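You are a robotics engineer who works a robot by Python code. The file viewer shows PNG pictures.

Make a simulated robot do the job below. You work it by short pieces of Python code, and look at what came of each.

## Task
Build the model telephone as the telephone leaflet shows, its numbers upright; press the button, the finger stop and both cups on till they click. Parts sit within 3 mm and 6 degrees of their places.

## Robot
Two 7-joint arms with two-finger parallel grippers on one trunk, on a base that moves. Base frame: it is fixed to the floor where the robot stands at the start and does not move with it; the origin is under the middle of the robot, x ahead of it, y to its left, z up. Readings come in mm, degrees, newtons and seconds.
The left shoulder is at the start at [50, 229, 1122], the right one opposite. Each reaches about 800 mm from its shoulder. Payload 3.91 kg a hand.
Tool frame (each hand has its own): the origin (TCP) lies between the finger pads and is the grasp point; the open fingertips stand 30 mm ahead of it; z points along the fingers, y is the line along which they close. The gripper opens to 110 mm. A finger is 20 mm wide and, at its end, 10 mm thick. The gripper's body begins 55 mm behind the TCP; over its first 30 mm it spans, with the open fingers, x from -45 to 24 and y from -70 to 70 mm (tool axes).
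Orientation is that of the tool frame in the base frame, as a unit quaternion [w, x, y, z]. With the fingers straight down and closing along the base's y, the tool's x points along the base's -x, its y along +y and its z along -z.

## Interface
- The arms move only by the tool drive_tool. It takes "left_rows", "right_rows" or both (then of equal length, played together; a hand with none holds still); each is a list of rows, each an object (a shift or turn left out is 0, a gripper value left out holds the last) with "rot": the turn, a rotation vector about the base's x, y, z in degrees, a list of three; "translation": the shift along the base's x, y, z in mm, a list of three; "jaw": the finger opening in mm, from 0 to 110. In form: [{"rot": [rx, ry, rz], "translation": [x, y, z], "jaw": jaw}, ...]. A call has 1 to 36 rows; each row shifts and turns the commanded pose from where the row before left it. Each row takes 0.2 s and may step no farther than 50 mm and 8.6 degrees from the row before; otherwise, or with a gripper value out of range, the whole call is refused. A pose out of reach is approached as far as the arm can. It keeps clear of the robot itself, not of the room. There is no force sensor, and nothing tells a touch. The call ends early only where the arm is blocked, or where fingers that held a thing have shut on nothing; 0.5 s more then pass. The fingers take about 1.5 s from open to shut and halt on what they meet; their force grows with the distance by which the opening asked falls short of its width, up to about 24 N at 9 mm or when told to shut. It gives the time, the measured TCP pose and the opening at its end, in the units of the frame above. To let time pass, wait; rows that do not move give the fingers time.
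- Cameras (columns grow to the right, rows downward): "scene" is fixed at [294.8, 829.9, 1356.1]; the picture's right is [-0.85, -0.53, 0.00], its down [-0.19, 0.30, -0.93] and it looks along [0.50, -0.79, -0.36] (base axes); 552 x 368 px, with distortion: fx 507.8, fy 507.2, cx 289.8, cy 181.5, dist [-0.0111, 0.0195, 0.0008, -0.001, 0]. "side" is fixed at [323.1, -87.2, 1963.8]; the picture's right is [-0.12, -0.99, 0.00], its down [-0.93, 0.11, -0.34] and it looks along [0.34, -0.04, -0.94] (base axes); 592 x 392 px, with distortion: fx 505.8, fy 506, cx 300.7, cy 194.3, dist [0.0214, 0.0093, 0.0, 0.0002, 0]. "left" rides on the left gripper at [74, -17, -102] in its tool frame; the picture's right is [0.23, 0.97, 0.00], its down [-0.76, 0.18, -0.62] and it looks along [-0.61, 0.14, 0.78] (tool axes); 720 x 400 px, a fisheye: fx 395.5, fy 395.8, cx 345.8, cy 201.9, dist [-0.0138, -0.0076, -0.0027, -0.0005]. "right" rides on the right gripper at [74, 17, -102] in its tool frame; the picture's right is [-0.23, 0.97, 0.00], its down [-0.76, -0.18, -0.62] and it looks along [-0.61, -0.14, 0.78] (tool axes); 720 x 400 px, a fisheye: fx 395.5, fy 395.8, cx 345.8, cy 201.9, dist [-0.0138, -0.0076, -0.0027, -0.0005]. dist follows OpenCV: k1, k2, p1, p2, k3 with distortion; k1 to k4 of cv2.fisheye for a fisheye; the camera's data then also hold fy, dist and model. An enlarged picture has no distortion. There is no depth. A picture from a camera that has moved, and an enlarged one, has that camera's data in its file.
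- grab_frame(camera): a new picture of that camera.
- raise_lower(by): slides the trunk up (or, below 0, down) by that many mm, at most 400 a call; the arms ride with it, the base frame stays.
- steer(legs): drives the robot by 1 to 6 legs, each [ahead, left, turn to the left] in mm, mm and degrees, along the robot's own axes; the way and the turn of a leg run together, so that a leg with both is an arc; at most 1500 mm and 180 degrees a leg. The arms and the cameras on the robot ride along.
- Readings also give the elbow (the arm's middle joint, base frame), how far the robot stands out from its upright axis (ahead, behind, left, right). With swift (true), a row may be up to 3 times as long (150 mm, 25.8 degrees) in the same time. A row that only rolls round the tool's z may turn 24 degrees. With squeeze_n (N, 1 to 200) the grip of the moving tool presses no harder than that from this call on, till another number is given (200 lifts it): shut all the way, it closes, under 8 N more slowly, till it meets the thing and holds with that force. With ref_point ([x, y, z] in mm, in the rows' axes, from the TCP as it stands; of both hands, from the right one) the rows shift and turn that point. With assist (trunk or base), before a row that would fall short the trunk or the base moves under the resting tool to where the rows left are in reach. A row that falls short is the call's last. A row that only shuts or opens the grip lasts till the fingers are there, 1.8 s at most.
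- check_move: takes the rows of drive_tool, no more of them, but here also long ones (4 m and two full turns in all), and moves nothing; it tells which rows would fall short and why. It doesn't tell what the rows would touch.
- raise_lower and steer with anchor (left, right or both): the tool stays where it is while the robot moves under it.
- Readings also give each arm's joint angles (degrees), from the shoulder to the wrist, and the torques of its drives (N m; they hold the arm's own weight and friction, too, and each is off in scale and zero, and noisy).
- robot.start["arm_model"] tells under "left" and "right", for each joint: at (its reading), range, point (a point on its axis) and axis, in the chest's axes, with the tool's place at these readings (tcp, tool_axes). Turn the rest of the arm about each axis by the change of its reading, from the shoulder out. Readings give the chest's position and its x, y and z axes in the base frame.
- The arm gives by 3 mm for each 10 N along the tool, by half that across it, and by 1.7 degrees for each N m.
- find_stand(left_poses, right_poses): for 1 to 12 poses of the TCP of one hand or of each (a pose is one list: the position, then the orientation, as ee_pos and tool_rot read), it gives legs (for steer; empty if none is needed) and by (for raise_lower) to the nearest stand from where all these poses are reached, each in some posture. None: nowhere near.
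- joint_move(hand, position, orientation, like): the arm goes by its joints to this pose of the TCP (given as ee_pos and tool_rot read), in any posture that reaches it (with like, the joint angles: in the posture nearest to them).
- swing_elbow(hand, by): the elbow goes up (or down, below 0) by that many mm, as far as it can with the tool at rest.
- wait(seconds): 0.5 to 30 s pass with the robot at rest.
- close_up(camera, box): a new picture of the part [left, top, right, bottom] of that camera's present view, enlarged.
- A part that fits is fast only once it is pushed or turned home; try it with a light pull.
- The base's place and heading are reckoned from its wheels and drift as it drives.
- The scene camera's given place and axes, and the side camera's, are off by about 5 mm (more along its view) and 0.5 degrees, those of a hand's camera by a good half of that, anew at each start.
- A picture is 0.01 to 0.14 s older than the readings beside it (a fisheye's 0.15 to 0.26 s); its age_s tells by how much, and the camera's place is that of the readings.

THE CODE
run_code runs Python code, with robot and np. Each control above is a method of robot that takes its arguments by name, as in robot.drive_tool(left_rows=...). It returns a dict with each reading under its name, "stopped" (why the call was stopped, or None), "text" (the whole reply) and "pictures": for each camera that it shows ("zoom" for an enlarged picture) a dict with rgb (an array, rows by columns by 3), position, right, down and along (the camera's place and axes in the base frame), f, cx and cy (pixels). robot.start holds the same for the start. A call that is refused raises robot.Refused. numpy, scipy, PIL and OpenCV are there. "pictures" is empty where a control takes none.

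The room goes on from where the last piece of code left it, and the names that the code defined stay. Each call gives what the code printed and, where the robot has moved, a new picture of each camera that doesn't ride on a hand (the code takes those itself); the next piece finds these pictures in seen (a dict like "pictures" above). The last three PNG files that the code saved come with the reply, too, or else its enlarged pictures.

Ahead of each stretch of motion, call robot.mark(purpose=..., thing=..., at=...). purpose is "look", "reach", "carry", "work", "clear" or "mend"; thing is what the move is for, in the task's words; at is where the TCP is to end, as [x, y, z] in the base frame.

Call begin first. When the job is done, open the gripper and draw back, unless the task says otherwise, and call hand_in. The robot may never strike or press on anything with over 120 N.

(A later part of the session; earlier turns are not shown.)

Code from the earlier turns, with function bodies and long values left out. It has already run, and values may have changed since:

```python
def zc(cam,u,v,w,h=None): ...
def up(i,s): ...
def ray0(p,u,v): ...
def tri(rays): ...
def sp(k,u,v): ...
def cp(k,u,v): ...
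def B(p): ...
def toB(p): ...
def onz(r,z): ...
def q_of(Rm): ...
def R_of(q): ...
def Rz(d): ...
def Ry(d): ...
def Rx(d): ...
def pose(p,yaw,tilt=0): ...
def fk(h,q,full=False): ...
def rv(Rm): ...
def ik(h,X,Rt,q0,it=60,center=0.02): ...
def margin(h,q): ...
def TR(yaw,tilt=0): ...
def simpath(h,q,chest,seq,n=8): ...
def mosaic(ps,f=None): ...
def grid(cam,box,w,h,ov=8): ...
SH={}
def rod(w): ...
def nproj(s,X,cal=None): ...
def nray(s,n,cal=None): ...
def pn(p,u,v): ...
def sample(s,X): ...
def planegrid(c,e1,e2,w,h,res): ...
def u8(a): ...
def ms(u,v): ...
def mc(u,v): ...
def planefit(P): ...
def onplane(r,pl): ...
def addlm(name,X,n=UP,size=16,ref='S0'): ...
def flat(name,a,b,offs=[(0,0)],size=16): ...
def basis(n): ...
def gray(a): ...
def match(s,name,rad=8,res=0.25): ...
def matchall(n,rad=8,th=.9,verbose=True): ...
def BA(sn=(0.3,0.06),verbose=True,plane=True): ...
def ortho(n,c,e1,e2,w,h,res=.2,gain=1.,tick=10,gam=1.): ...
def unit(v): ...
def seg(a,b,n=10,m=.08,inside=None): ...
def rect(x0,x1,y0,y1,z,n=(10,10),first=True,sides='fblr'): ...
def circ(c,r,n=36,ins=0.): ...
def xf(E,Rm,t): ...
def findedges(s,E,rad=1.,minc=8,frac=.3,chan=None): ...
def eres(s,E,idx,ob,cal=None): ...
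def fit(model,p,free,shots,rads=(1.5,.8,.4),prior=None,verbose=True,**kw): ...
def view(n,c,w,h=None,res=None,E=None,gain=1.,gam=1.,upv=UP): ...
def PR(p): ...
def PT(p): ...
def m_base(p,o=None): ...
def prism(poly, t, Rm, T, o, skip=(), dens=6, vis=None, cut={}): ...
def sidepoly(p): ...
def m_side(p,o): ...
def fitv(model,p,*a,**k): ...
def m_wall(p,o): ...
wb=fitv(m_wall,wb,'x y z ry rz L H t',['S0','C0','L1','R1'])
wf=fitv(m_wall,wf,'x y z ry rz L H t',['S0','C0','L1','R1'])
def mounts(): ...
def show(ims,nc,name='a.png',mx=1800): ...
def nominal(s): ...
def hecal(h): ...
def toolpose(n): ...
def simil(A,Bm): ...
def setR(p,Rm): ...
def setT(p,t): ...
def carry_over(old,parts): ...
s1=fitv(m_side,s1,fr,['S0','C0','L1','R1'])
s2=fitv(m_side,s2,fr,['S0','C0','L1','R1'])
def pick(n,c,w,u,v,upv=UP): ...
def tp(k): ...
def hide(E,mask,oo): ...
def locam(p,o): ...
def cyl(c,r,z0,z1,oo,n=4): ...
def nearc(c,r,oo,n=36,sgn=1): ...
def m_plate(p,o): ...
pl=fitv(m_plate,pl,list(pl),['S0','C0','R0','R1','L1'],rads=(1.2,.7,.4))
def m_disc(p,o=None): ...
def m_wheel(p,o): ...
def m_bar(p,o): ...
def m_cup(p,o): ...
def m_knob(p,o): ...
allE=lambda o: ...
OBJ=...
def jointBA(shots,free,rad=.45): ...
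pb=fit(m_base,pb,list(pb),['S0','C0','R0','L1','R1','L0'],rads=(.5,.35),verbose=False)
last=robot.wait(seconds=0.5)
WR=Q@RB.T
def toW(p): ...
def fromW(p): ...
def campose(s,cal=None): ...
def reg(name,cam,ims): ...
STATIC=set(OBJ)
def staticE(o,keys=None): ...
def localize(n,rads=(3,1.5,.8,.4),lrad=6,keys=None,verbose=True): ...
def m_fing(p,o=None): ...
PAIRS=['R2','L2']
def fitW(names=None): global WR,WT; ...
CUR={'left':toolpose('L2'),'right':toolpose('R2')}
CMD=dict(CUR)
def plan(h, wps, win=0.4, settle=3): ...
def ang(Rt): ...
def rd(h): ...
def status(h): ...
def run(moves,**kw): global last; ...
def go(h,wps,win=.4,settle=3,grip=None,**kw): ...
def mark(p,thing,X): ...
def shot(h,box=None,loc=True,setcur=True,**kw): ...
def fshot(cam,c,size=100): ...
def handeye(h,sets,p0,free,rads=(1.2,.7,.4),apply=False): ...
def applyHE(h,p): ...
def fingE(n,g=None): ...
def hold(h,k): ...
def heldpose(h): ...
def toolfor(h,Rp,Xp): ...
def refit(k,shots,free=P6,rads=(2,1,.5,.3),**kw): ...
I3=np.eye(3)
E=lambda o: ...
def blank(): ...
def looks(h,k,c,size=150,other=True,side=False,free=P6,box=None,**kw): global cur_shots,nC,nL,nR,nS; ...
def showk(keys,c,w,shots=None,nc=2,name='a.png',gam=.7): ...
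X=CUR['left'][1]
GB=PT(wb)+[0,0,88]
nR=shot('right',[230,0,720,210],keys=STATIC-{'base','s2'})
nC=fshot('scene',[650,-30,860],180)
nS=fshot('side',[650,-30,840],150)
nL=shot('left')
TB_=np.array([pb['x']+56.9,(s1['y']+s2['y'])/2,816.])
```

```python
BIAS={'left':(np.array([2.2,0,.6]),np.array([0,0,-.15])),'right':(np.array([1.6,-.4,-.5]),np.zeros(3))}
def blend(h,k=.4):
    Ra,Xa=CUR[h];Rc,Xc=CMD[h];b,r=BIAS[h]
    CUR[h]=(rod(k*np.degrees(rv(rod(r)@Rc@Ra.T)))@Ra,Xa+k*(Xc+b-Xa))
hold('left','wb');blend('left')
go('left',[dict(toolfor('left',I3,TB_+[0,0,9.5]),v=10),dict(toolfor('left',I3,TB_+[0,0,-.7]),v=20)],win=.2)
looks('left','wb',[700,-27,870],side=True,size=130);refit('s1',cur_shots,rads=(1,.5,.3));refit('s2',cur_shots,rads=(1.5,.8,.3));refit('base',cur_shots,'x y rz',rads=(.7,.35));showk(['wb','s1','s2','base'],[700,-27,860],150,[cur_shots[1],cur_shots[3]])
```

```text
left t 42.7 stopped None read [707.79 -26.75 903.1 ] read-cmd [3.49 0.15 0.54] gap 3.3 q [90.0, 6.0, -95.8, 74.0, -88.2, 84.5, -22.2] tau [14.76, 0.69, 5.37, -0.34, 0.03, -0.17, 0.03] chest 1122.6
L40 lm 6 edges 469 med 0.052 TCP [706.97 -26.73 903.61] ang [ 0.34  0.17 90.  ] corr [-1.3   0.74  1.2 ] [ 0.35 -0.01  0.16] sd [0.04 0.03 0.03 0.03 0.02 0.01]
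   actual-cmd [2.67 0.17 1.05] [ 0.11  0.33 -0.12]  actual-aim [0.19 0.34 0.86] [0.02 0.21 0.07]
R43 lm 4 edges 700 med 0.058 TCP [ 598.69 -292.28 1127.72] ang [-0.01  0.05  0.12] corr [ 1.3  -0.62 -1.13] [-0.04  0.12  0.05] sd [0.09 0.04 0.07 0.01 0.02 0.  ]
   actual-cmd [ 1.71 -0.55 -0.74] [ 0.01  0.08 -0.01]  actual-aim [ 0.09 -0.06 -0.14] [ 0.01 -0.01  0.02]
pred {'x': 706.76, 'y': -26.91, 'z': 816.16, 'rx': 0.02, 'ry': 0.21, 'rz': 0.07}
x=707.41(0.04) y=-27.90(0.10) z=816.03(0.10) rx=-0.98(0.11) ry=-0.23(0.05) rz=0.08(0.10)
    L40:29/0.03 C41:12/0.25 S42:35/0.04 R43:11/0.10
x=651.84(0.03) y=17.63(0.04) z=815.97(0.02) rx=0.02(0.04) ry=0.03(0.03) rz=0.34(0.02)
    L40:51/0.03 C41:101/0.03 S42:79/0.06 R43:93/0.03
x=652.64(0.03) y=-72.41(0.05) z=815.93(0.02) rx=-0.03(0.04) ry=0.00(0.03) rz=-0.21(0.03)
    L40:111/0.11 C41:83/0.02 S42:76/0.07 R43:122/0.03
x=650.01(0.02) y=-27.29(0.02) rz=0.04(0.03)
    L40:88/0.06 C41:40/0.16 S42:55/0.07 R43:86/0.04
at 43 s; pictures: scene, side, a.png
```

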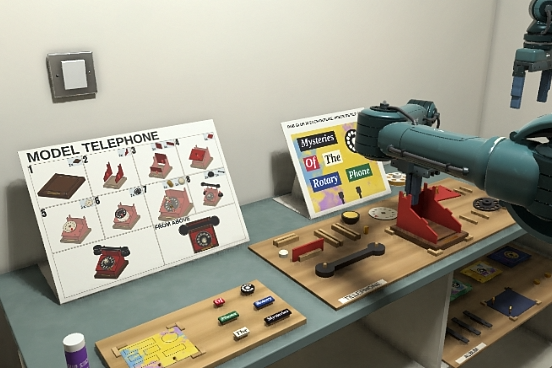

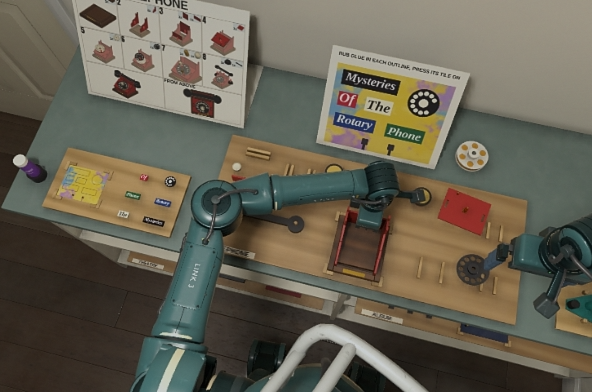

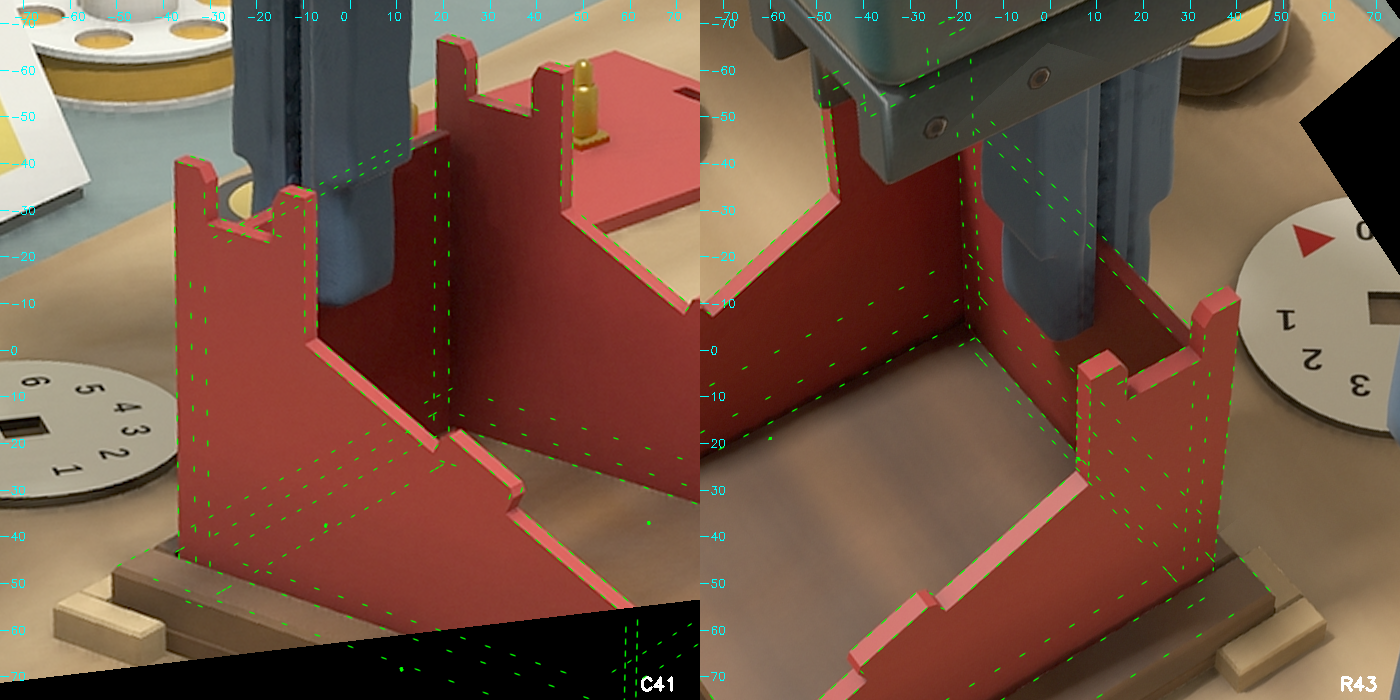

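```python
X=CUR['left'][1];GF=PT(wf)+[0,0,47]
wb.update(x=706.8,y=-27.2,z=816,rx=0,ry=0,rz=0,skip=(0,1,2))
mark('clear','back wall',X)
go('left',[],grip=26,settle=0)
mark('reach','front wall',GF);blend('left')
go('left',[dict(X=[X[0],X[1],975],R=TR(90),v=150),dict(X=[720,90,972],v=220),dict(X=GF+[0,0,65],v=220),dict(X=GF+[0,0,10],v=110)])
nR=shot('right',[230,0,720,210],keys=STATIC-{'base','s2','s1'});nC=fshot('scene',[650,-30,860],180);nS=fshot('side',[650,-30,860],170)
refit('base',[nR,nC,nS],'x y rz',rads=(1.2,.7,.35));refit('s2',[nR,nC,nS]);refit('s1',[nR,nC,nS]);refit('wb',[nR,nC,nS],'x y z rz',rads=(1,.5,.3))
nL=shot('left');PAIRS.append(nL)
show([view(nL,GF+[0,0,-30],150,E=staticE,gam=.7),view(nS,[650,-30,860],180,E=staticE,gam=.7)],2)
```

```text
left t 43.5 stopped None read [707.25 -27.59 901.2 ] read-cmd [ 2.95 -0.69 -1.36] gap 26.1 q [89.9, 6.0, -95.9, 74.1, -88.3, 84.4, -22.2] tau [16.03, 0.13, 6.09, -0.32, 0.02, -0.05, 0.0] chest 1122.6
left t 47.1 stopped None read [744.04 262.   864.33] read-cmd [ 1.55 -1.24 -1.8 ] gap 26.1 q [87.2, 44.4, -98.2, 82.8, -90.7, 79.3, -51.5] tau [15.2, 1.15, 6.31, 0.13, -0.04, -0.21, 0.04] chest 1122.1
R44 lm 4 edges 685 med 0.035 TCP [ 598.38 -292.15 1127.65] ang [-0.02  0.03  0.12] corr [ 0.88 -0.34 -0.97] [-0.05  0.07  0.05] sd [0.08 0.07 0.11 0.01 0.02 0.  ]
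   actual-cmd [ 1.4  -0.42 -0.81] [-0.01  0.07 -0.01]  actual-aim [-0.22  0.07 -0.22] [ 0.   -0.03  0.02]
x=649.98(0.02) y=-27.22(0.02) rz=-0.00(0.02)
    R44:79/0.05 C45:91/0.03 S46:126/0.02
x=652.70(0.04) y=-72.20(0.05) z=815.91(0.03) rx=0.01(0.05) ry=-0.04(0.04) rz=-0.26(0.03)
    R44:121/0.03 C45:61/0.02 S46:119/0.06
x=651.87(0.04) y=17.76(0.04) z=815.89(0.03) rx=0.02(0.04) ry=-0.01(0.03) rz=0.26(0.03)
    R44:110/0.03 C45:90/0.03 S46:120/0.06
x=706.67(0.06) y=-26.69(0.07) z=816.26(0.13) rz=0.02(0.06)
    R44:34/0.02 C45:13/0.06 S46:50/0.04
L47 lm 6 edges 170 med 0.021 TCP [744.79 263.63 865.54] ang [-0.21 -0.28 89.99] corr [-1.81  0.68  0.68] [ 0.17 -0.06  0.2 ] sd [0.02 0.06 0.06 0.04 0.02 0.01]
   actual-cmd [ 2.3   0.38 -0.59] [-0.14 -0.08 -0.15]  actual-aim [-0.19  0.28 -1.46] [-0.21 -0.28 -0.01]
at 47 s; pictures: scene, side, a.png
```

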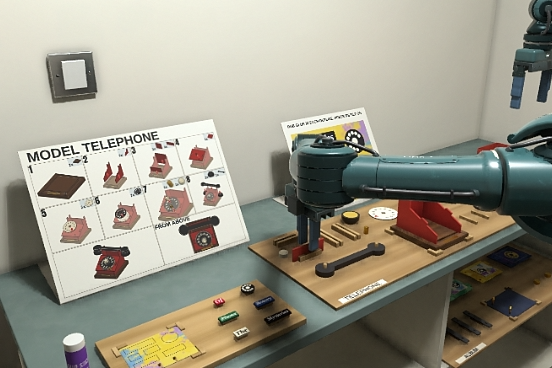

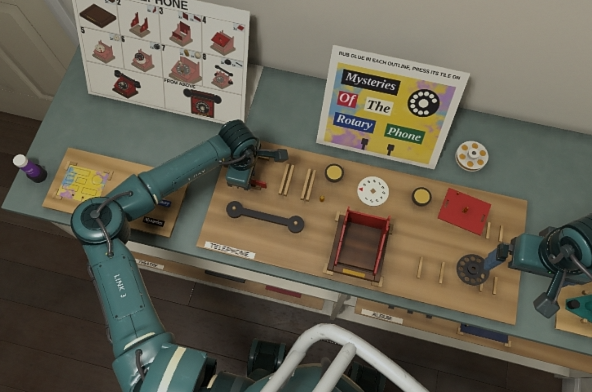

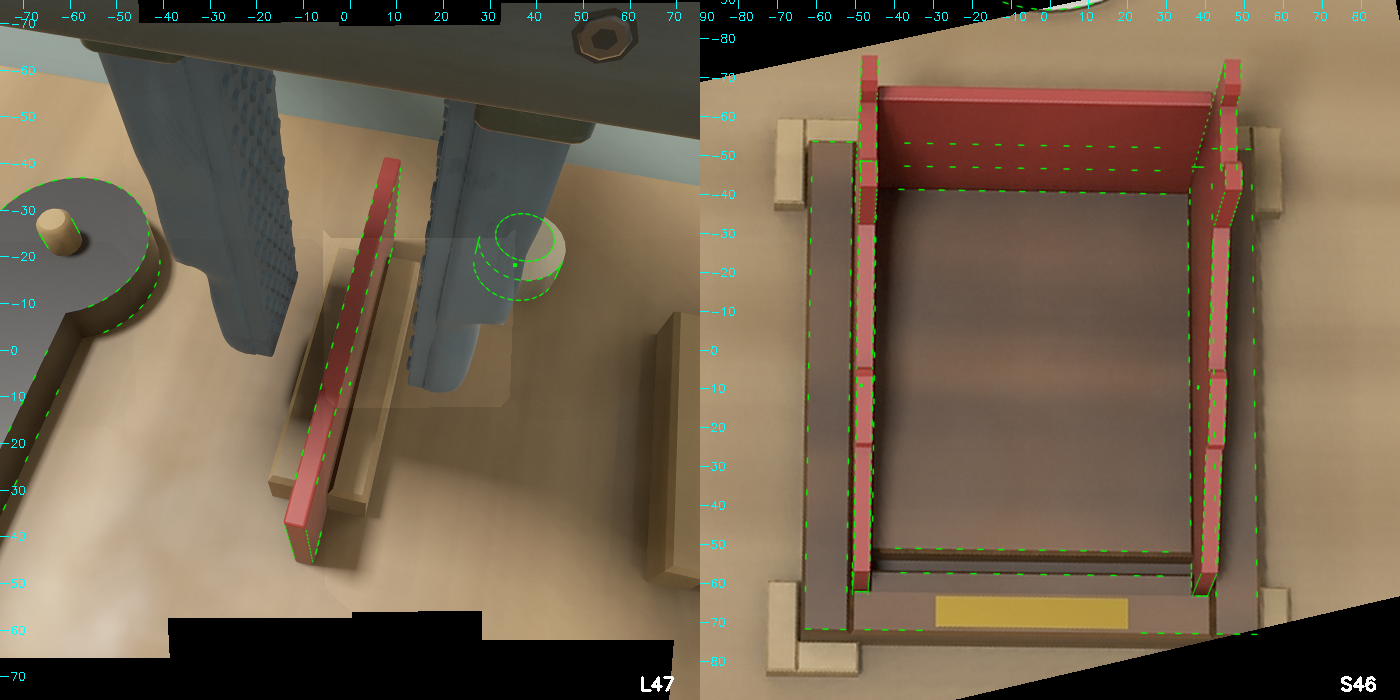

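```python
mark('reach','front wall',GF);blend('left')
go('left',[dict(X=GF,R=TR(90),v=50)],grip=0,settle=1)
hold('left','wf');wf['skip']=();STATIC.add('wb')
TF_=np.array([pb['x']-48.1,(s1['y']+s2['y'])/2,816.])
mark('carry','front wall',toolfor('left',I3,TF_)['X'])
go('left',[dict(X=GF+[0,0,40],v=90),dict(toolfor('left',Rz(9),[630,110,892]),v=200),dict(toolfor('left',Rz(15),[607,TF_[1],888]),v=180),dict(toolfor('left',Rz(15),[607,TF_[1],864]),v=70)])
looks('left','wf',[607,-27,875],side=True,size=120,other=False);PAIRS.append(cur_shots[0]);showk(['wf','s1','s2'],[607,-27,870],150,nc=3)
```

```text
left t 48.8 stopped None read [745.07 263.25 857.23] read-cmd [2.36 0.12 0.11] gap 3.2 q [86.5, 44.0, -98.4, 82.3, -91.1, 78.9, -51.6] tau [14.37, 1.41, 6.03, 0.04, 0.08, 0.06, 0.0] chest 1122.1
left t 52.5 stopped None read [607.68 -28.26 910.88] read-cmd [ 2.94 -0.81 -0.24] gap 3.2 q [91.8, 11.0, -95.6, 98.7, -89.0, 84.6, 12.5] tau [14.19, 1.2, 6.6, -0.09, 0.0, -0.02, -0.01] chest 1119.7
L48 lm 0 edges 262 med 0.029 TCP [607.27 -28.   911.7 ] ang [  0.18   0.05 105.05] corr [-0.17 -0.54  1.86] [0.29 0.04 0.26] sd [0.04 0.03 0.04 0.02 0.02 0.01]
   actual-cmd [ 2.53 -0.54  0.58] [ 0.1  -0.02 -0.12]  actual-aim [ 0.27 -0.77  0.7 ] [0.18 0.05 0.02]
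pred {'x': 607.23, 'y': -27.85, 'z': 864.7, 'rx': 0.18, 'ry': 0.05, 'rz': 15.02}
x=607.32(0.05) y=-28.03(0.06) z=864.03(0.07) rx=0.14(0.14) ry=-0.05(0.11) rz=15.11(0.05)
    L48:34/0.12 C49:65/0.04 S50:39/0.07
at 53 s; pictures: scene, side, a.png
```

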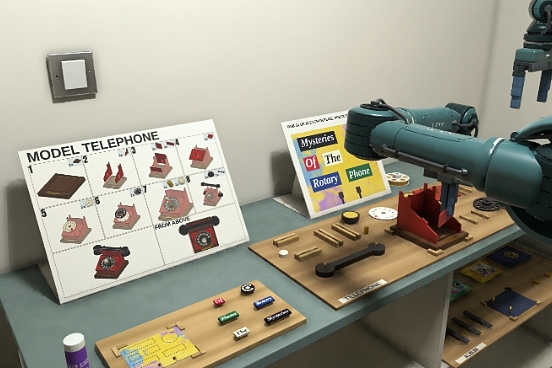

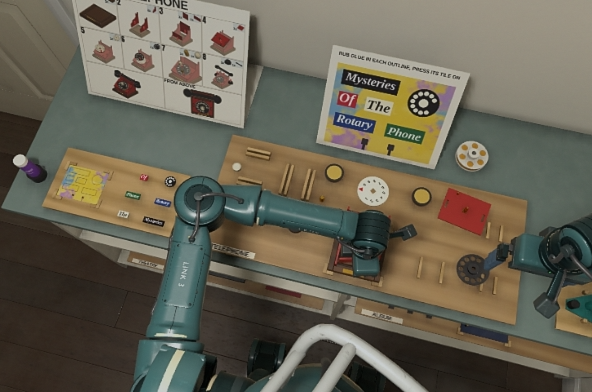

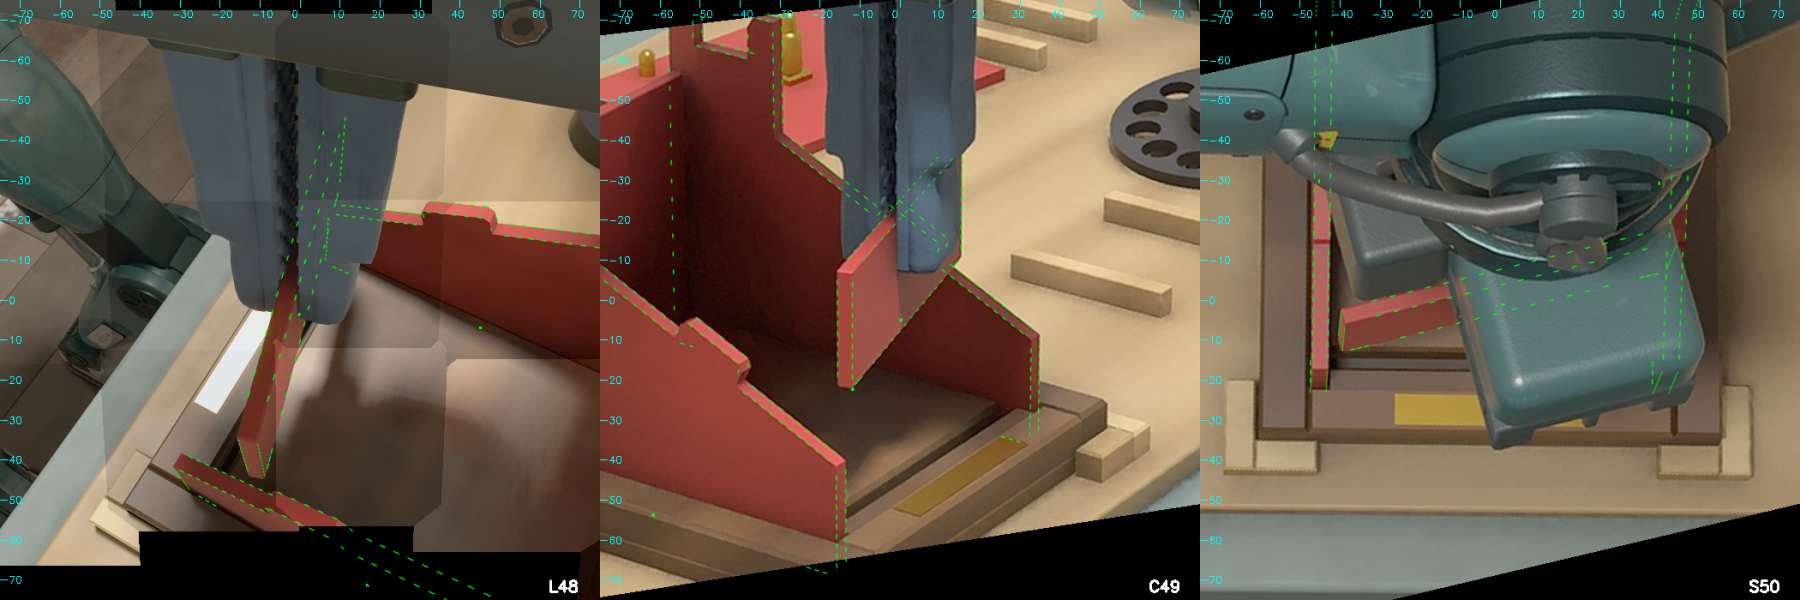

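```python
hold('left','wf');blend('left')
go('left',[dict(toolfor('left',Rz(15),[607,TF_[1],841]),v=35),dict(toolfor('left',I3,TF_+[0,0,13.5]),v=25,w=18)])
looks('left','wf',[607,-27,850],size=120,other=False,free='x y z rz',rads=(1,.5,.3));print(PT(wf)-TF_)
heldpose('left');e=PT(wf)-TF_
if abs(e[0])<1.2 and abs(e[1])<1.2 and e[2]<15:
    blend('left')
    go('left',[dict(toolfor('left',I3,TF_+[0,0,9.5]),v=10),dict(toolfor('left',I3,TF_+[0,0,-.7]),v=20)],win=.2)
    looks('left','wf',[607,-27,850],size=120,other=False,free='x y z rz',rads=(1,.5,.3))
showk(['wf','s1','s2','base'],[607,-27,850],130)
```

```text
left t 55.2 stopped None read [601.95 -27.23 876.38] read-cmd [ 2.43 -0.48 -0.21] gap 3.2 q [88.5, 10.8, -98.4, 98.9, -92.4, 81.6, -1.7] tau [13.95, 0.45, 6.58, -0.05, 0.01, -0.07, 0.03] chest 1119.7
L51 lm 0 edges 164 med 0.039 TCP [601.91 -27.06 876.69] ang [-0.02  0.51 89.95] corr [ 0.61  0.48 -0.05] [0.06 0.18 0.  ] sd [0.08 0.04 0.11 0.05 0.07 0.04]
   actual-cmd [ 2.39 -0.31  0.1 ] [-0.03  0.39 -0.12]  actual-aim [-0.    0.02 -0.48] [-0.08  0.41  0.02]
pred {'x': 601.54, 'y': -27.27, 'z': 829.02, 'rx': -0.08, 'ry': 0.41, 'rz': 0.02}
x=601.55(0.04) y=-27.90(0.11) z=829.03(0.06) rz=0.11(0.07)
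    L51:29/0.09 C52:47/0.05
[-0.33 -0.68 13.03]
left t 57.1 stopped None read [600.62 -27.95 862.58] read-cmd [ 1.02 -1.06 -0.09] gap 3.2 q [87.4, 10.6, -99.6, 98.7, -94.2, 80.4, -1.3] tau [12.65, 0.24, 5.54, -0.04, 0.08, -0.2, 0.01] chest 1119.7
L53 lm 0 edges 136 med 0.045 TCP [601.83 -27.06 863.87] ang [-0.    0.11 89.87] corr [0.23 1.56 1.08] [0.1  0.19 0.01] sd [0.07 0.05 0.13 0.04 0.08 0.04]
   actual-cmd [ 2.23 -0.17  1.2 ] [-0.08  0.25 -0.2 ]  actual-aim [-0.09  0.01  0.9 ] [-0.06  0.01 -0.07]
pred {'x': 601.78, 'y': -27.26, 'z': 816.2, 'rx': -0.06, 'ry': 0.01, 'rz': -0.07}
x=601.67(0.07) y=-28.33(0.13) z=816.03(0.09) rz=0.39(0.09)
    L53:21/0.09 C54:27/0.04
at 57 s; pictures: scene, side, a.png
```

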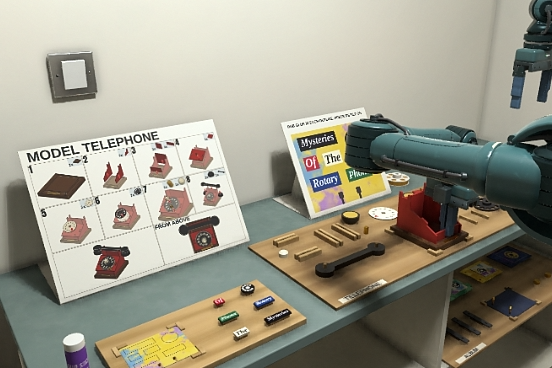

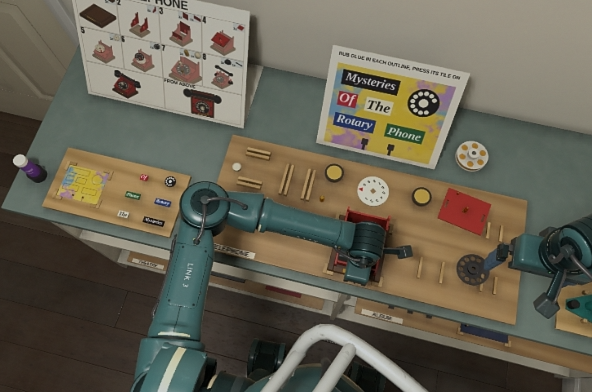

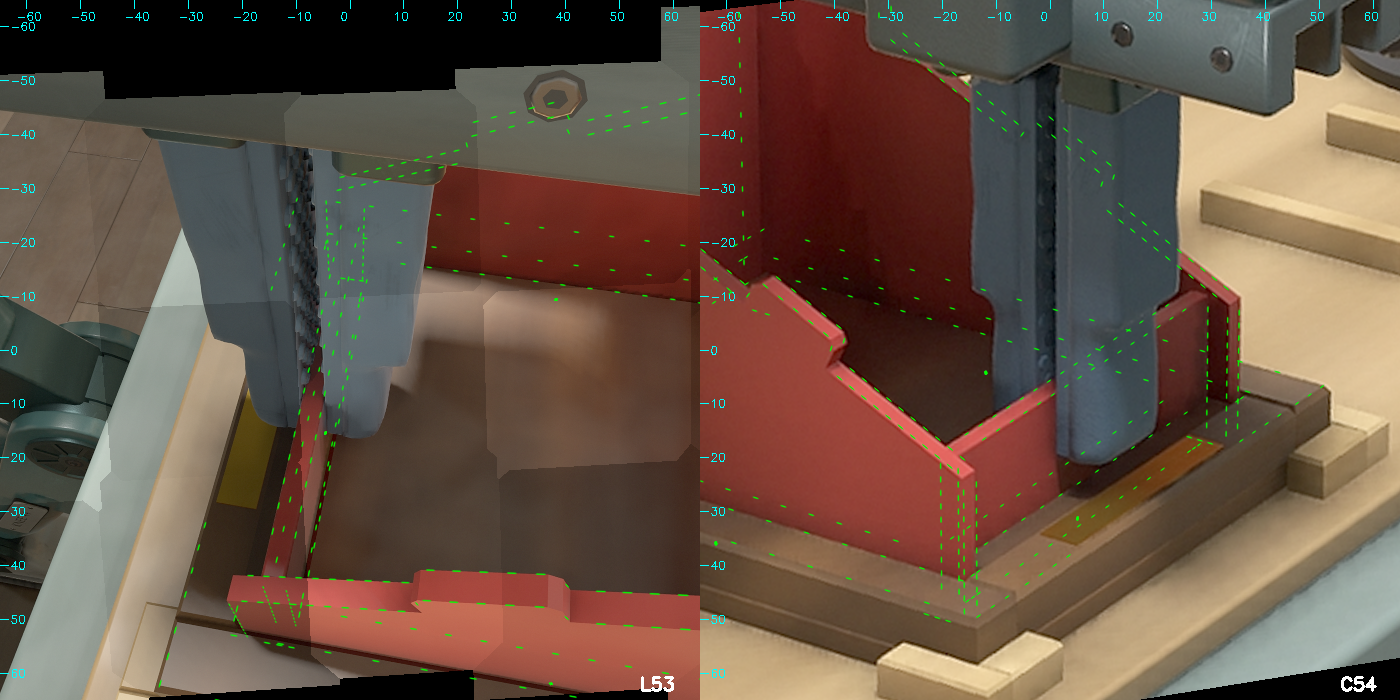

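```python
X=CUR['left'][1];heldpose('left');wf.update(z=816,skip=(0,1,2))
PARK_L=np.array([575,165,1000.])
mark('clear','front wall',PARK_L)
go('left',[],grip=26,settle=0);blend('left')
go('left',[dict(X=[X[0]-2,X[1],900],R=TR(90),v=110),dict(X=[X[0]-8,X[1]+5,940],R=TR(85),v=150),dict(X=PARK_L,R=TR(-36),v=220,jaw=92)])
nR=shot('right',[230,0,720,210],keys=STATIC-{'base','s2','s1'});nC=fshot('scene',[650,-30,860],180);nS=fshot('side',[650,-30,860],170)
refit('base',[nR,nC,nS],'x y rz',rads=(1.2,.7,.35));refit('s2',[nR,nC,nS]);refit('s1',[nR,nC,nS])
nL=shot('left');PAIRS.append(nL);refit('wf',[nL,nC,nS],'x y z rz',rads=(1,.5,.3));STATIC.add('wf')
show([view(n,[650,-30,860],180,E=staticE,gam=.7) for n in[nL,nC]],2)
ch=toW(last['chest position']);print(ch)
for y0,y1 in[(-100.2,-270),(-100.2,90),(-280.2,-90),(79.8,-90)]:
    print('--',y0,y1)
    for j5,j6 in[(-90,80),(90,-80)]:
        sols=[ik('right',np.array([800,-253,900])-ch,TR(y0),[90,30,-95,60,j5,j6,j7]) for j7 in(-120,0,120)]
        q,e=min(sols,key=lambda s:s[1])
        simpath('right',q,ch,[('plate',[800,-253,841],y0,0),('platep',[620,-27,893],y1,25)],n=12)
```

```text
left t 57.9 stopped None read [601.17 -28.27 861.58] read-cmd [ 1.57 -1.39 -1.09] gap 26.4 q [87.3, 10.6, -99.7, 98.7, -94.3, 80.3, -1.3] tau [13.16, 0.66, 6.41, 0.24, 0.0, -0.1, -0.05] chest 1119.7
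left t 62.6 stopped None read [574.15 165.5  997.12] read-cmd [ 1.37  0.39 -1.92] gap 92.3 q [96.3, 48.5, -83.9, 124.0, -80.4, 96.8, -139.8] tau [10.86, -0.39, 5.66, -1.44, 0.04, -0.07, 0.06] chest 1121.2
R55 lm 5 edges 694 med 0.035 TCP [ 598.61 -292.27 1127.8 ] ang [-0.01  0.06  0.1 ] corr [ 1.11 -0.56 -1.05] [-0.05  0.12  0.03] sd [0.06 0.04 0.07 0.01 0.01 0.  ]
   actual-cmd [ 1.64 -0.55 -0.66] [ 0.    0.09 -0.03]  actual-aim [ 0.23 -0.12  0.15] [ 0.01  0.02 -0.03]
x=649.97(0.02) y=-27.23(0.02) rz=-0.00(0.02)
    R55:61/0.05 C56:73/0.03 S57:119/0.02
x=652.65(0.03) y=-72.49(0.05) z=815.92(0.03) rx=-0.05(0.05) ry=-0.03(0.04) rz=0.02(0.03)
    R55:119/0.03 C56:74/0.03 S57:117/0.07
x=651.85(0.03) y=18.00(0.04) z=815.90(0.02) rx=0.02(0.04) ry=-0.01(0.02) rz=-0.08(0.03)
    R55:111/0.03 C56:114/0.03 S57:114/0.07
L58 lm 7 edges 367 med 0.041 TCP [573.98 165.3  997.94] ang [  0.08  -0.04 -36.11] corr [-0.55  0.24  1.09] [-0.06 -0.23  0.14] sd [0.05 0.05 0.05 0.01 0.02 0.01]
   actual-cmd [ 1.2   0.19 -1.1 ] [ 0.23 -0.09 -0.29]  actual-aim [-1.02  0.3  -2.06] [ 0.08 -0.04 -0.11]
x=601.73(0.04) y=-26.44(0.06) z=815.92(0.09) rz=0.08(0.08)
    L58:9/0.31 C56:34/0.06 S57:54/0.08
[ 216.1     0.6  1122.29]
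-- -100.2 -270
plate      [ 84.  33. -97.  63. -90.  79. -50.] err 0.0 marg 36 elbow [ 535. -381. 1090.]
platep     [  59.   19.  -72.  119. -140.  108.  172.] err 1.3 marg 0 elbow [ 526. -313.  974.]
plate      [ 81.  33. -91.  63.  86. -81. 130.] err 0.0 marg 34 elbow [ 533. -382. 1079.]
platep     [  28.  -23.    3.  114.  -72. -115.  172.] err 369.6 marg 0 elbow [ 418. -108.  879.]
-- -100.2 90
plate      [ 84.  33. -97.  63. -90.  79. -50.] err 0.0 marg 36 elbow [ 535. -381. 1090.]
platep     [ 107.   16. -117.  119. -112.   69. -160.] err 0.0 marg 12 elbow [ 559. -294. 1201.]
plate      [ 81.  33. -91.  63.  86. -81. 130.] err 0.0 marg 34 elbow [ 533. -382. 1079.]
platep     [  92.   21. -103.  119.   61.  -83.   12.] err 0.0 marg 25 elbow [ 563. -320. 1127.]
-- -280.2 -90
plate      [ 84.  33. -97.  63. -90.  78. 130.] err 0.0 marg 37 elbow [ 535. -381. 1091.]
platep     [  97.   19. -108.  119. -117.   78.   15.] err 0.0 marg 25 elbow [ 563. -314. 1152.]
plate      [ 81.  33. -91.  63.  86. -81. -50.] err 0.0 marg 34 elbow [ 533. -382. 1079.]
platep     [ 104.   17. -114.  119.   66.  -72. -162.] err 0.0 marg 10 elbow [ 561. -302. 1185.]
-- 79.8 -90
plate      [ 84.  33. -97.  63. -90.  78. 130.] err 0.0 marg 37 elbow [ 535. -381. 1091.]
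platep     [ -66.  -23.  -50.  144. -164.   54.  172.] err 394.4 marg 0 elbow [ 16. -93. 997.]
plate      [ 81.  33. -91.  63.  86. -81. -50.] err 0.0 marg 34 elbow [ 533. -382. 1079.]
platep     [  56.   18.  -69.  119.   38. -109.  170.] err 0.0 marg 2 elbow [ 520. -309.  962.]
at 63 s; pictures: scene, side, a.png
```

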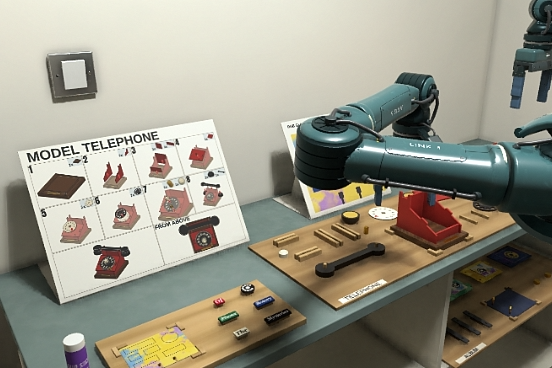

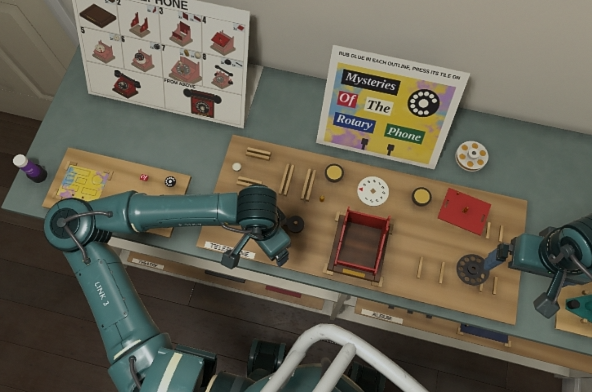

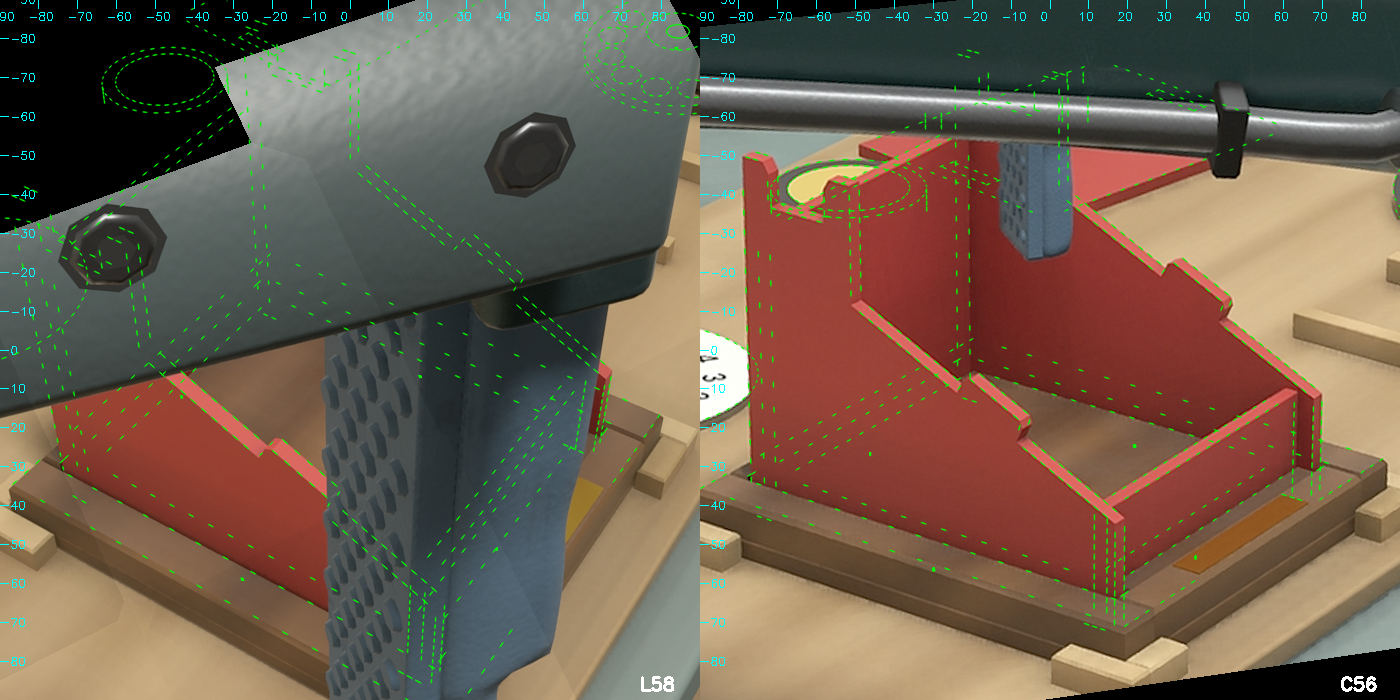

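```python
q0=np.array(last['right_joint angles'])
XJ=np.array([760,-262,1000.])
q1,e=ik('right',XJ-ch,TR(-100.2),[92,33,-90,70,-85,88,-50]);print(q1,e)
for s in np.linspace(0,1,9):
    x,r,P,A=fk('right',q0+(q1-q0)*s,True);print(round(s,2),x+ch,r[:,2],'elbow',P[3]+ch)
def chk(h,wps):
    Rc,Xc=CUR[h];rows=[]
    for w in wps:
        X=np.array(w.get('X',Xc),float);Rn=w.get('R',Rc)
        rows.append({'translation':(WR.T@(X-Xc)).tolist(),'rot':(WR.T@np.degrees(rv(Rn@Rc.T))).tolist()});Rc,Xc=Rn,X
    r=robot.check_move(**{h+'_rows':rows});print(r['text']);return r
r=chk('right',[dict(X=[800,-253,950],R=TR(-100.2)),dict(X=[800,-253,841]),dict(X=[800,-253,920]),dict(X=[650,-200,950],R=TR(0,10)),dict(X=[600,-27,940],R=TR(90,25)),dict(X=[620,-27,893])])
```

```text
[103.55  41.74 -99.29  77.91 -80.12  91.92 -44.29] 4.1487149830013565e-13
0.0 [ 596.91 -292.96 1127.16] [-0. -0. -1.] elbow [ 347.42 -460.44 1312.13]
0.12 [ 593.06 -382.04 1128.38] [ 0.09  0.11 -0.99] elbow [ 294.13 -497.84 1274.33]
0.25 [ 586.11 -440.95 1097.65] [ 0.15  0.23 -0.96] elbow [ 266.4  -523.83 1218.3 ]
0.38 [ 593.79 -459.66 1047.8 ] [ 0.16  0.37 -0.92] elbow [ 269.59 -536.96 1158.01]
0.5 [ 620.29 -439.08  999.04] [ 0.12  0.47 -0.88] elbow [ 301.94 -536.65 1108.41]
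0.62 [ 657.76 -390.72  966.94] [ 0.04  0.5  -0.86] elbow [ 355.   -523.29 1081.83]
0.75 [ 695.54 -333.    956.7 ] [-0.04  0.44 -0.9 ] elbow [ 415.75 -498.09 1085.23]
0.88 [ 728.97 -285.36  967.16] [-0.06  0.27 -0.96] elbow [ 469.8  -462.91 1118.8 ]
1.0 [ 760. -262. 1000.] [ 0. -0. -1.] elbow [ 504.57 -419.97 1176.43]
right hand would fall short: row 1, 2, 3, 4, 5, 6 (row 1: joint 1, 2 at its end (1 is at the shoulder); short by 23.0 mm and 8.0 degrees; another posture of the arm reaches the last pose; with assist the robot looks for a place from which the rows are in reach)
at 63 s; pictures: scene, side
```

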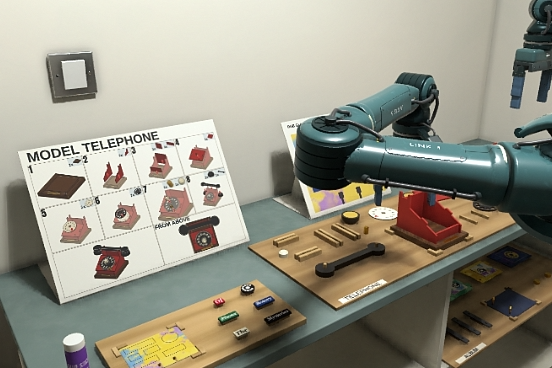

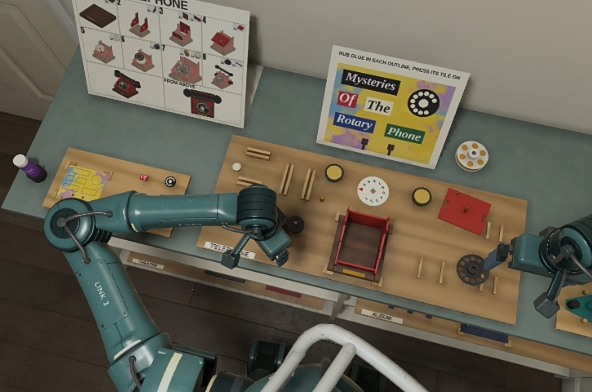

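```python
GP=PT(pl)+[0,0,26.7];RP=TR(pl['rz']-270)
mark('reach','dial plate',GP)
XJ=np.array([790,-255,990.]);q1,e=ik('right',XJ-ch,RP,[100,35,-94,70,-80,92,-50]);print(q1)
last=robot.joint_move(hand='right',position=fromW(XJ).tolist(),orientation=q_of(WR.T@RP),like=q1.tolist());print(last['text'])
CUR['right']=(RP,XJ+[1,0,-.5]);CMD['right']=(RP,XJ);BIAS['right']=(np.zeros(3),np.zeros(3))
assert not last['stopped'] and np.linalg.norm(rd('right')[1]-XJ)<6
go('right',[dict(X=GP+[0,0,70],v=150,jaw=98),dict(X=GP+[0,0,12],v=100)])
nR=shot('right');PAIRS.append(nR)
nC=fshot('scene',GP,130);nS=fshot('side',GP+[0,0,-20],130)
show([view(n,GP+[0,0,-15],150,E=lambda o:np.vstack([staticE(o),fingE(nR)]),gam=.7) for n in[nR,nC,nS]],3)
```

```text
[101.64  35.99 -99.75  68.17 -80.23  90.88 -48.33]
clock: 67.1
left_ee_pos: [588.6, -46.2, 996.0]
left_tool_rot: [0.0, 0.476, 0.88, 0.002]
left_finger_gap: 92.3
left_joint angles: [97.4, 48.5, -85.1, 124.0, -80.0, 96.1, -139.9]
left_joint torques: [10.86, 0.47, 5.52, -1.17, 0.05, -0.03, -0.02]
left_elbow: [603.8, 251.3, 1149.8]
right_ee_pos: [642.0, -517.4, 989.1]
right_tool_rot: [-0.001, 0.871, 0.491, 0.002]
right_finger_gap: 109.8
right_joint angles: [100.7, 36.3, -98.1, 68.2, -81.2, 91.5, -48.1]
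right_joint torques: [12.56, -1.24, 4.51, -2.1, -0.02, 0.06, -0.19]
right_elbow: [346.4, -552.7, 1165.1]
trunk travel left (down, up): [-342.0, 161.0]
robot x, y, heading: [197.0, -73.5, -20.7]
stands out: [645.0, 295.0, 509.0, 462.0]
chest position: [195.5, -74.0, 1121.1]
chest axes: [[0.9357, -0.3528, 0.0], [0.3528, 0.9357, 0.0001], [0.0, -0.0001, 1.0]]
right t 69.4 stopped None read [ 799.72 -252.12  854.07] read-cmd [0.24 0.57 0.87] gap 98.1 q [87.1, 33.6, -100.5, 63.7, -86.6, 78.0, -50.0] tau [13.74, 1.27, 4.19, -1.38, -0.09, 0.08, -0.08] chest 1121.1
R59 lm 0 edges 73 med 0.140 TCP [ 796.69 -250.3   854.85] ang [ -3.41  -1.35 -99.61] corr [-1.59  2.69 -0.65] [-3.65 -1.3   0.42] sd [0.1  0.17 0.36 0.17 0.11 0.06]
   actual-cmd [-2.79  2.38  1.65] [-3.42 -1.33  0.66]  actual-aim [-3.79  2.38  2.15] [-3.42 -1.33  0.66]
at 69 s; pictures: scene, side, a.png
```

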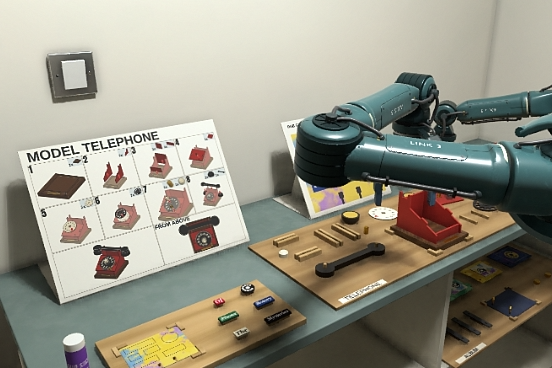

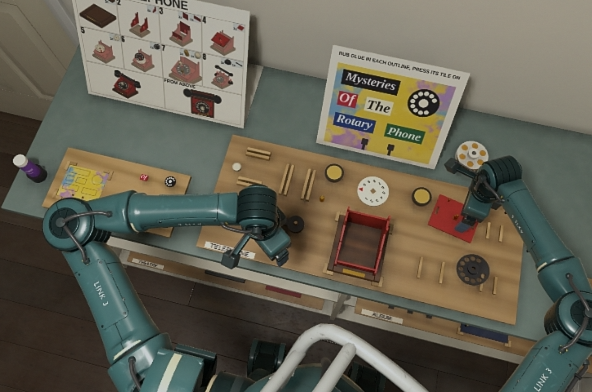

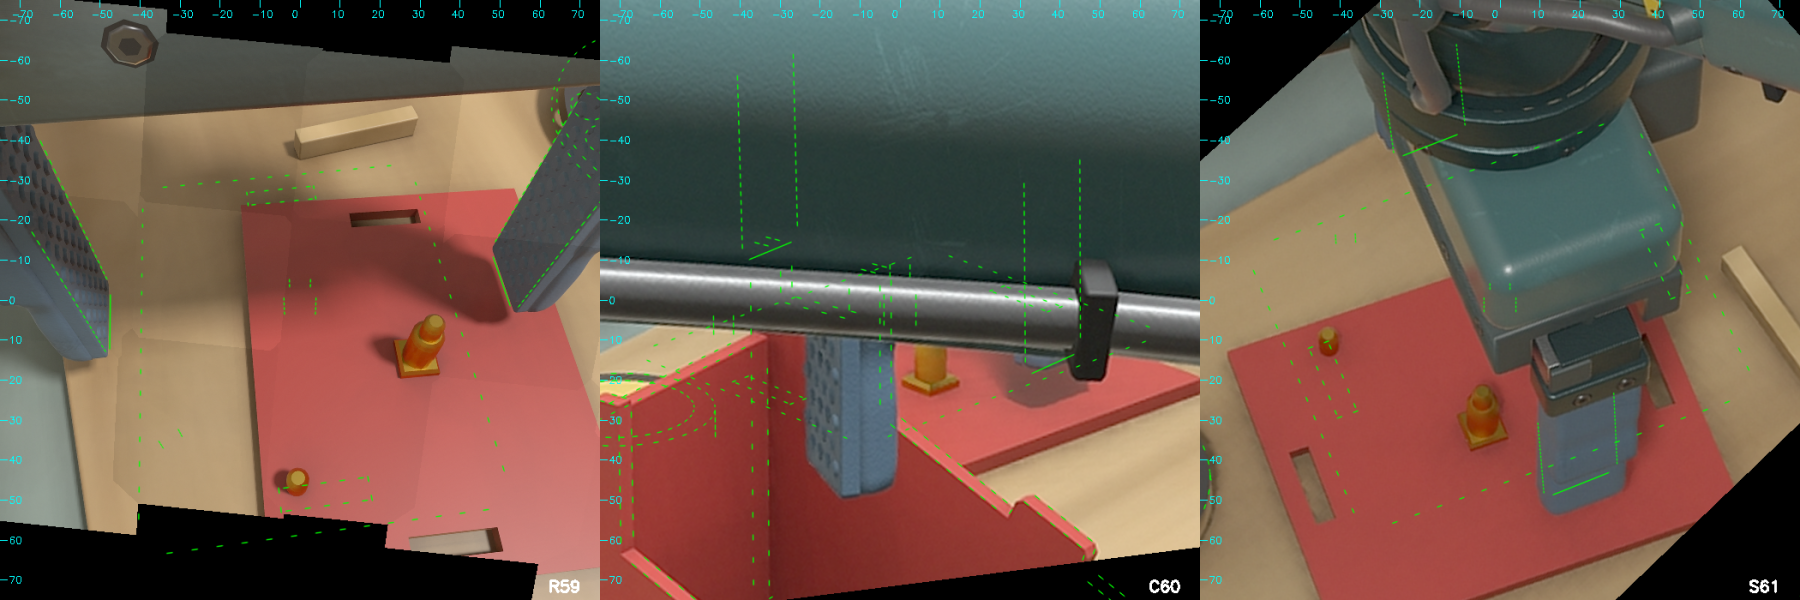

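```python
PAIRS.remove(nR)
reg('Sall','side',grid('side',[215,125,540,310],96,64))
def pick6(n,c,w,u,v): return pick(n,c,w,(u%600)*7/6,(v%600)*7/6)
c=GP+[0,0,-15]
a=onz(pick6(nS,c,150,1228,352),814);b=onz(pick6(nS,c,150,1482,431),814);print(a,b)
d=a-b;yaw=np.degrees(np.arctan2(d[1],d[0])-np.arctan2(-53,-42));print(yaw)
pl.update(x=b[0],y=b[1],rz=yaw)
refit('pl',['Sall'],'x y rz',rads=(3,2,1,.5))
for k in['dc','wh','cA','cB','st','bt','bar','base','s1','s2']:
    m,p=OBJ[k];q=fitv(m,p,'x y',['Sall'],rads=(2,1,.5),verbose=False);print(k,PT(q)-PT(p))
reg(nR,'right',SH[nR]['ims']);CUR['right']=localize(nR)
show([ortho('Sall',[730,-40,815],[0,-1,0],[-1,0,0],780,420,.45,tick=50),ortho('S0',[730,-40,815],[0,-1,0],[-1,0,0],780,420,.45,tick=50)],1)
show([view(n,PT(pl),170,E=lambda o:np.vstack([staticE(o),fingE(nR)]),gam=.7) for n in[nR,'Sall']],2,'b.png')
```

```text
[ 828.73 -189.9   814.  ] [ 776.64 -232.78  814.  ]
167.85813793648276
x=777.43(0.03) y=-233.37(0.03) rz=168.45(0.04)
    Sall:91/0.05
dc [0.01 0.06 0.  ]
wh [-0.04  0.03  0.  ]
cA [-0.04  0.01  0.  ]
cB [-0.01  0.    0.  ]
st [-0.05  0.01  0.  ]
bt [-0.01  0.04  0.  ]
bar [-0.    0.01  0.  ]
base [-0.04 -0.01  0.  ]
s1 [-0.9  -0.02  0.  ]
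s2 [-0.08 -0.04  0.  ]
R59 lm 0 edges 148 med 0.015 TCP [ 800.1  -252.39  854.27] ang [  0.24   0.01 -99.83] corr [ 1.82  0.6  -1.23] [0.   0.05 0.17] sd [0.03 0.07 0.08 0.06 0.03 0.02]
at 69 s; pictures: a.png, b.png
```

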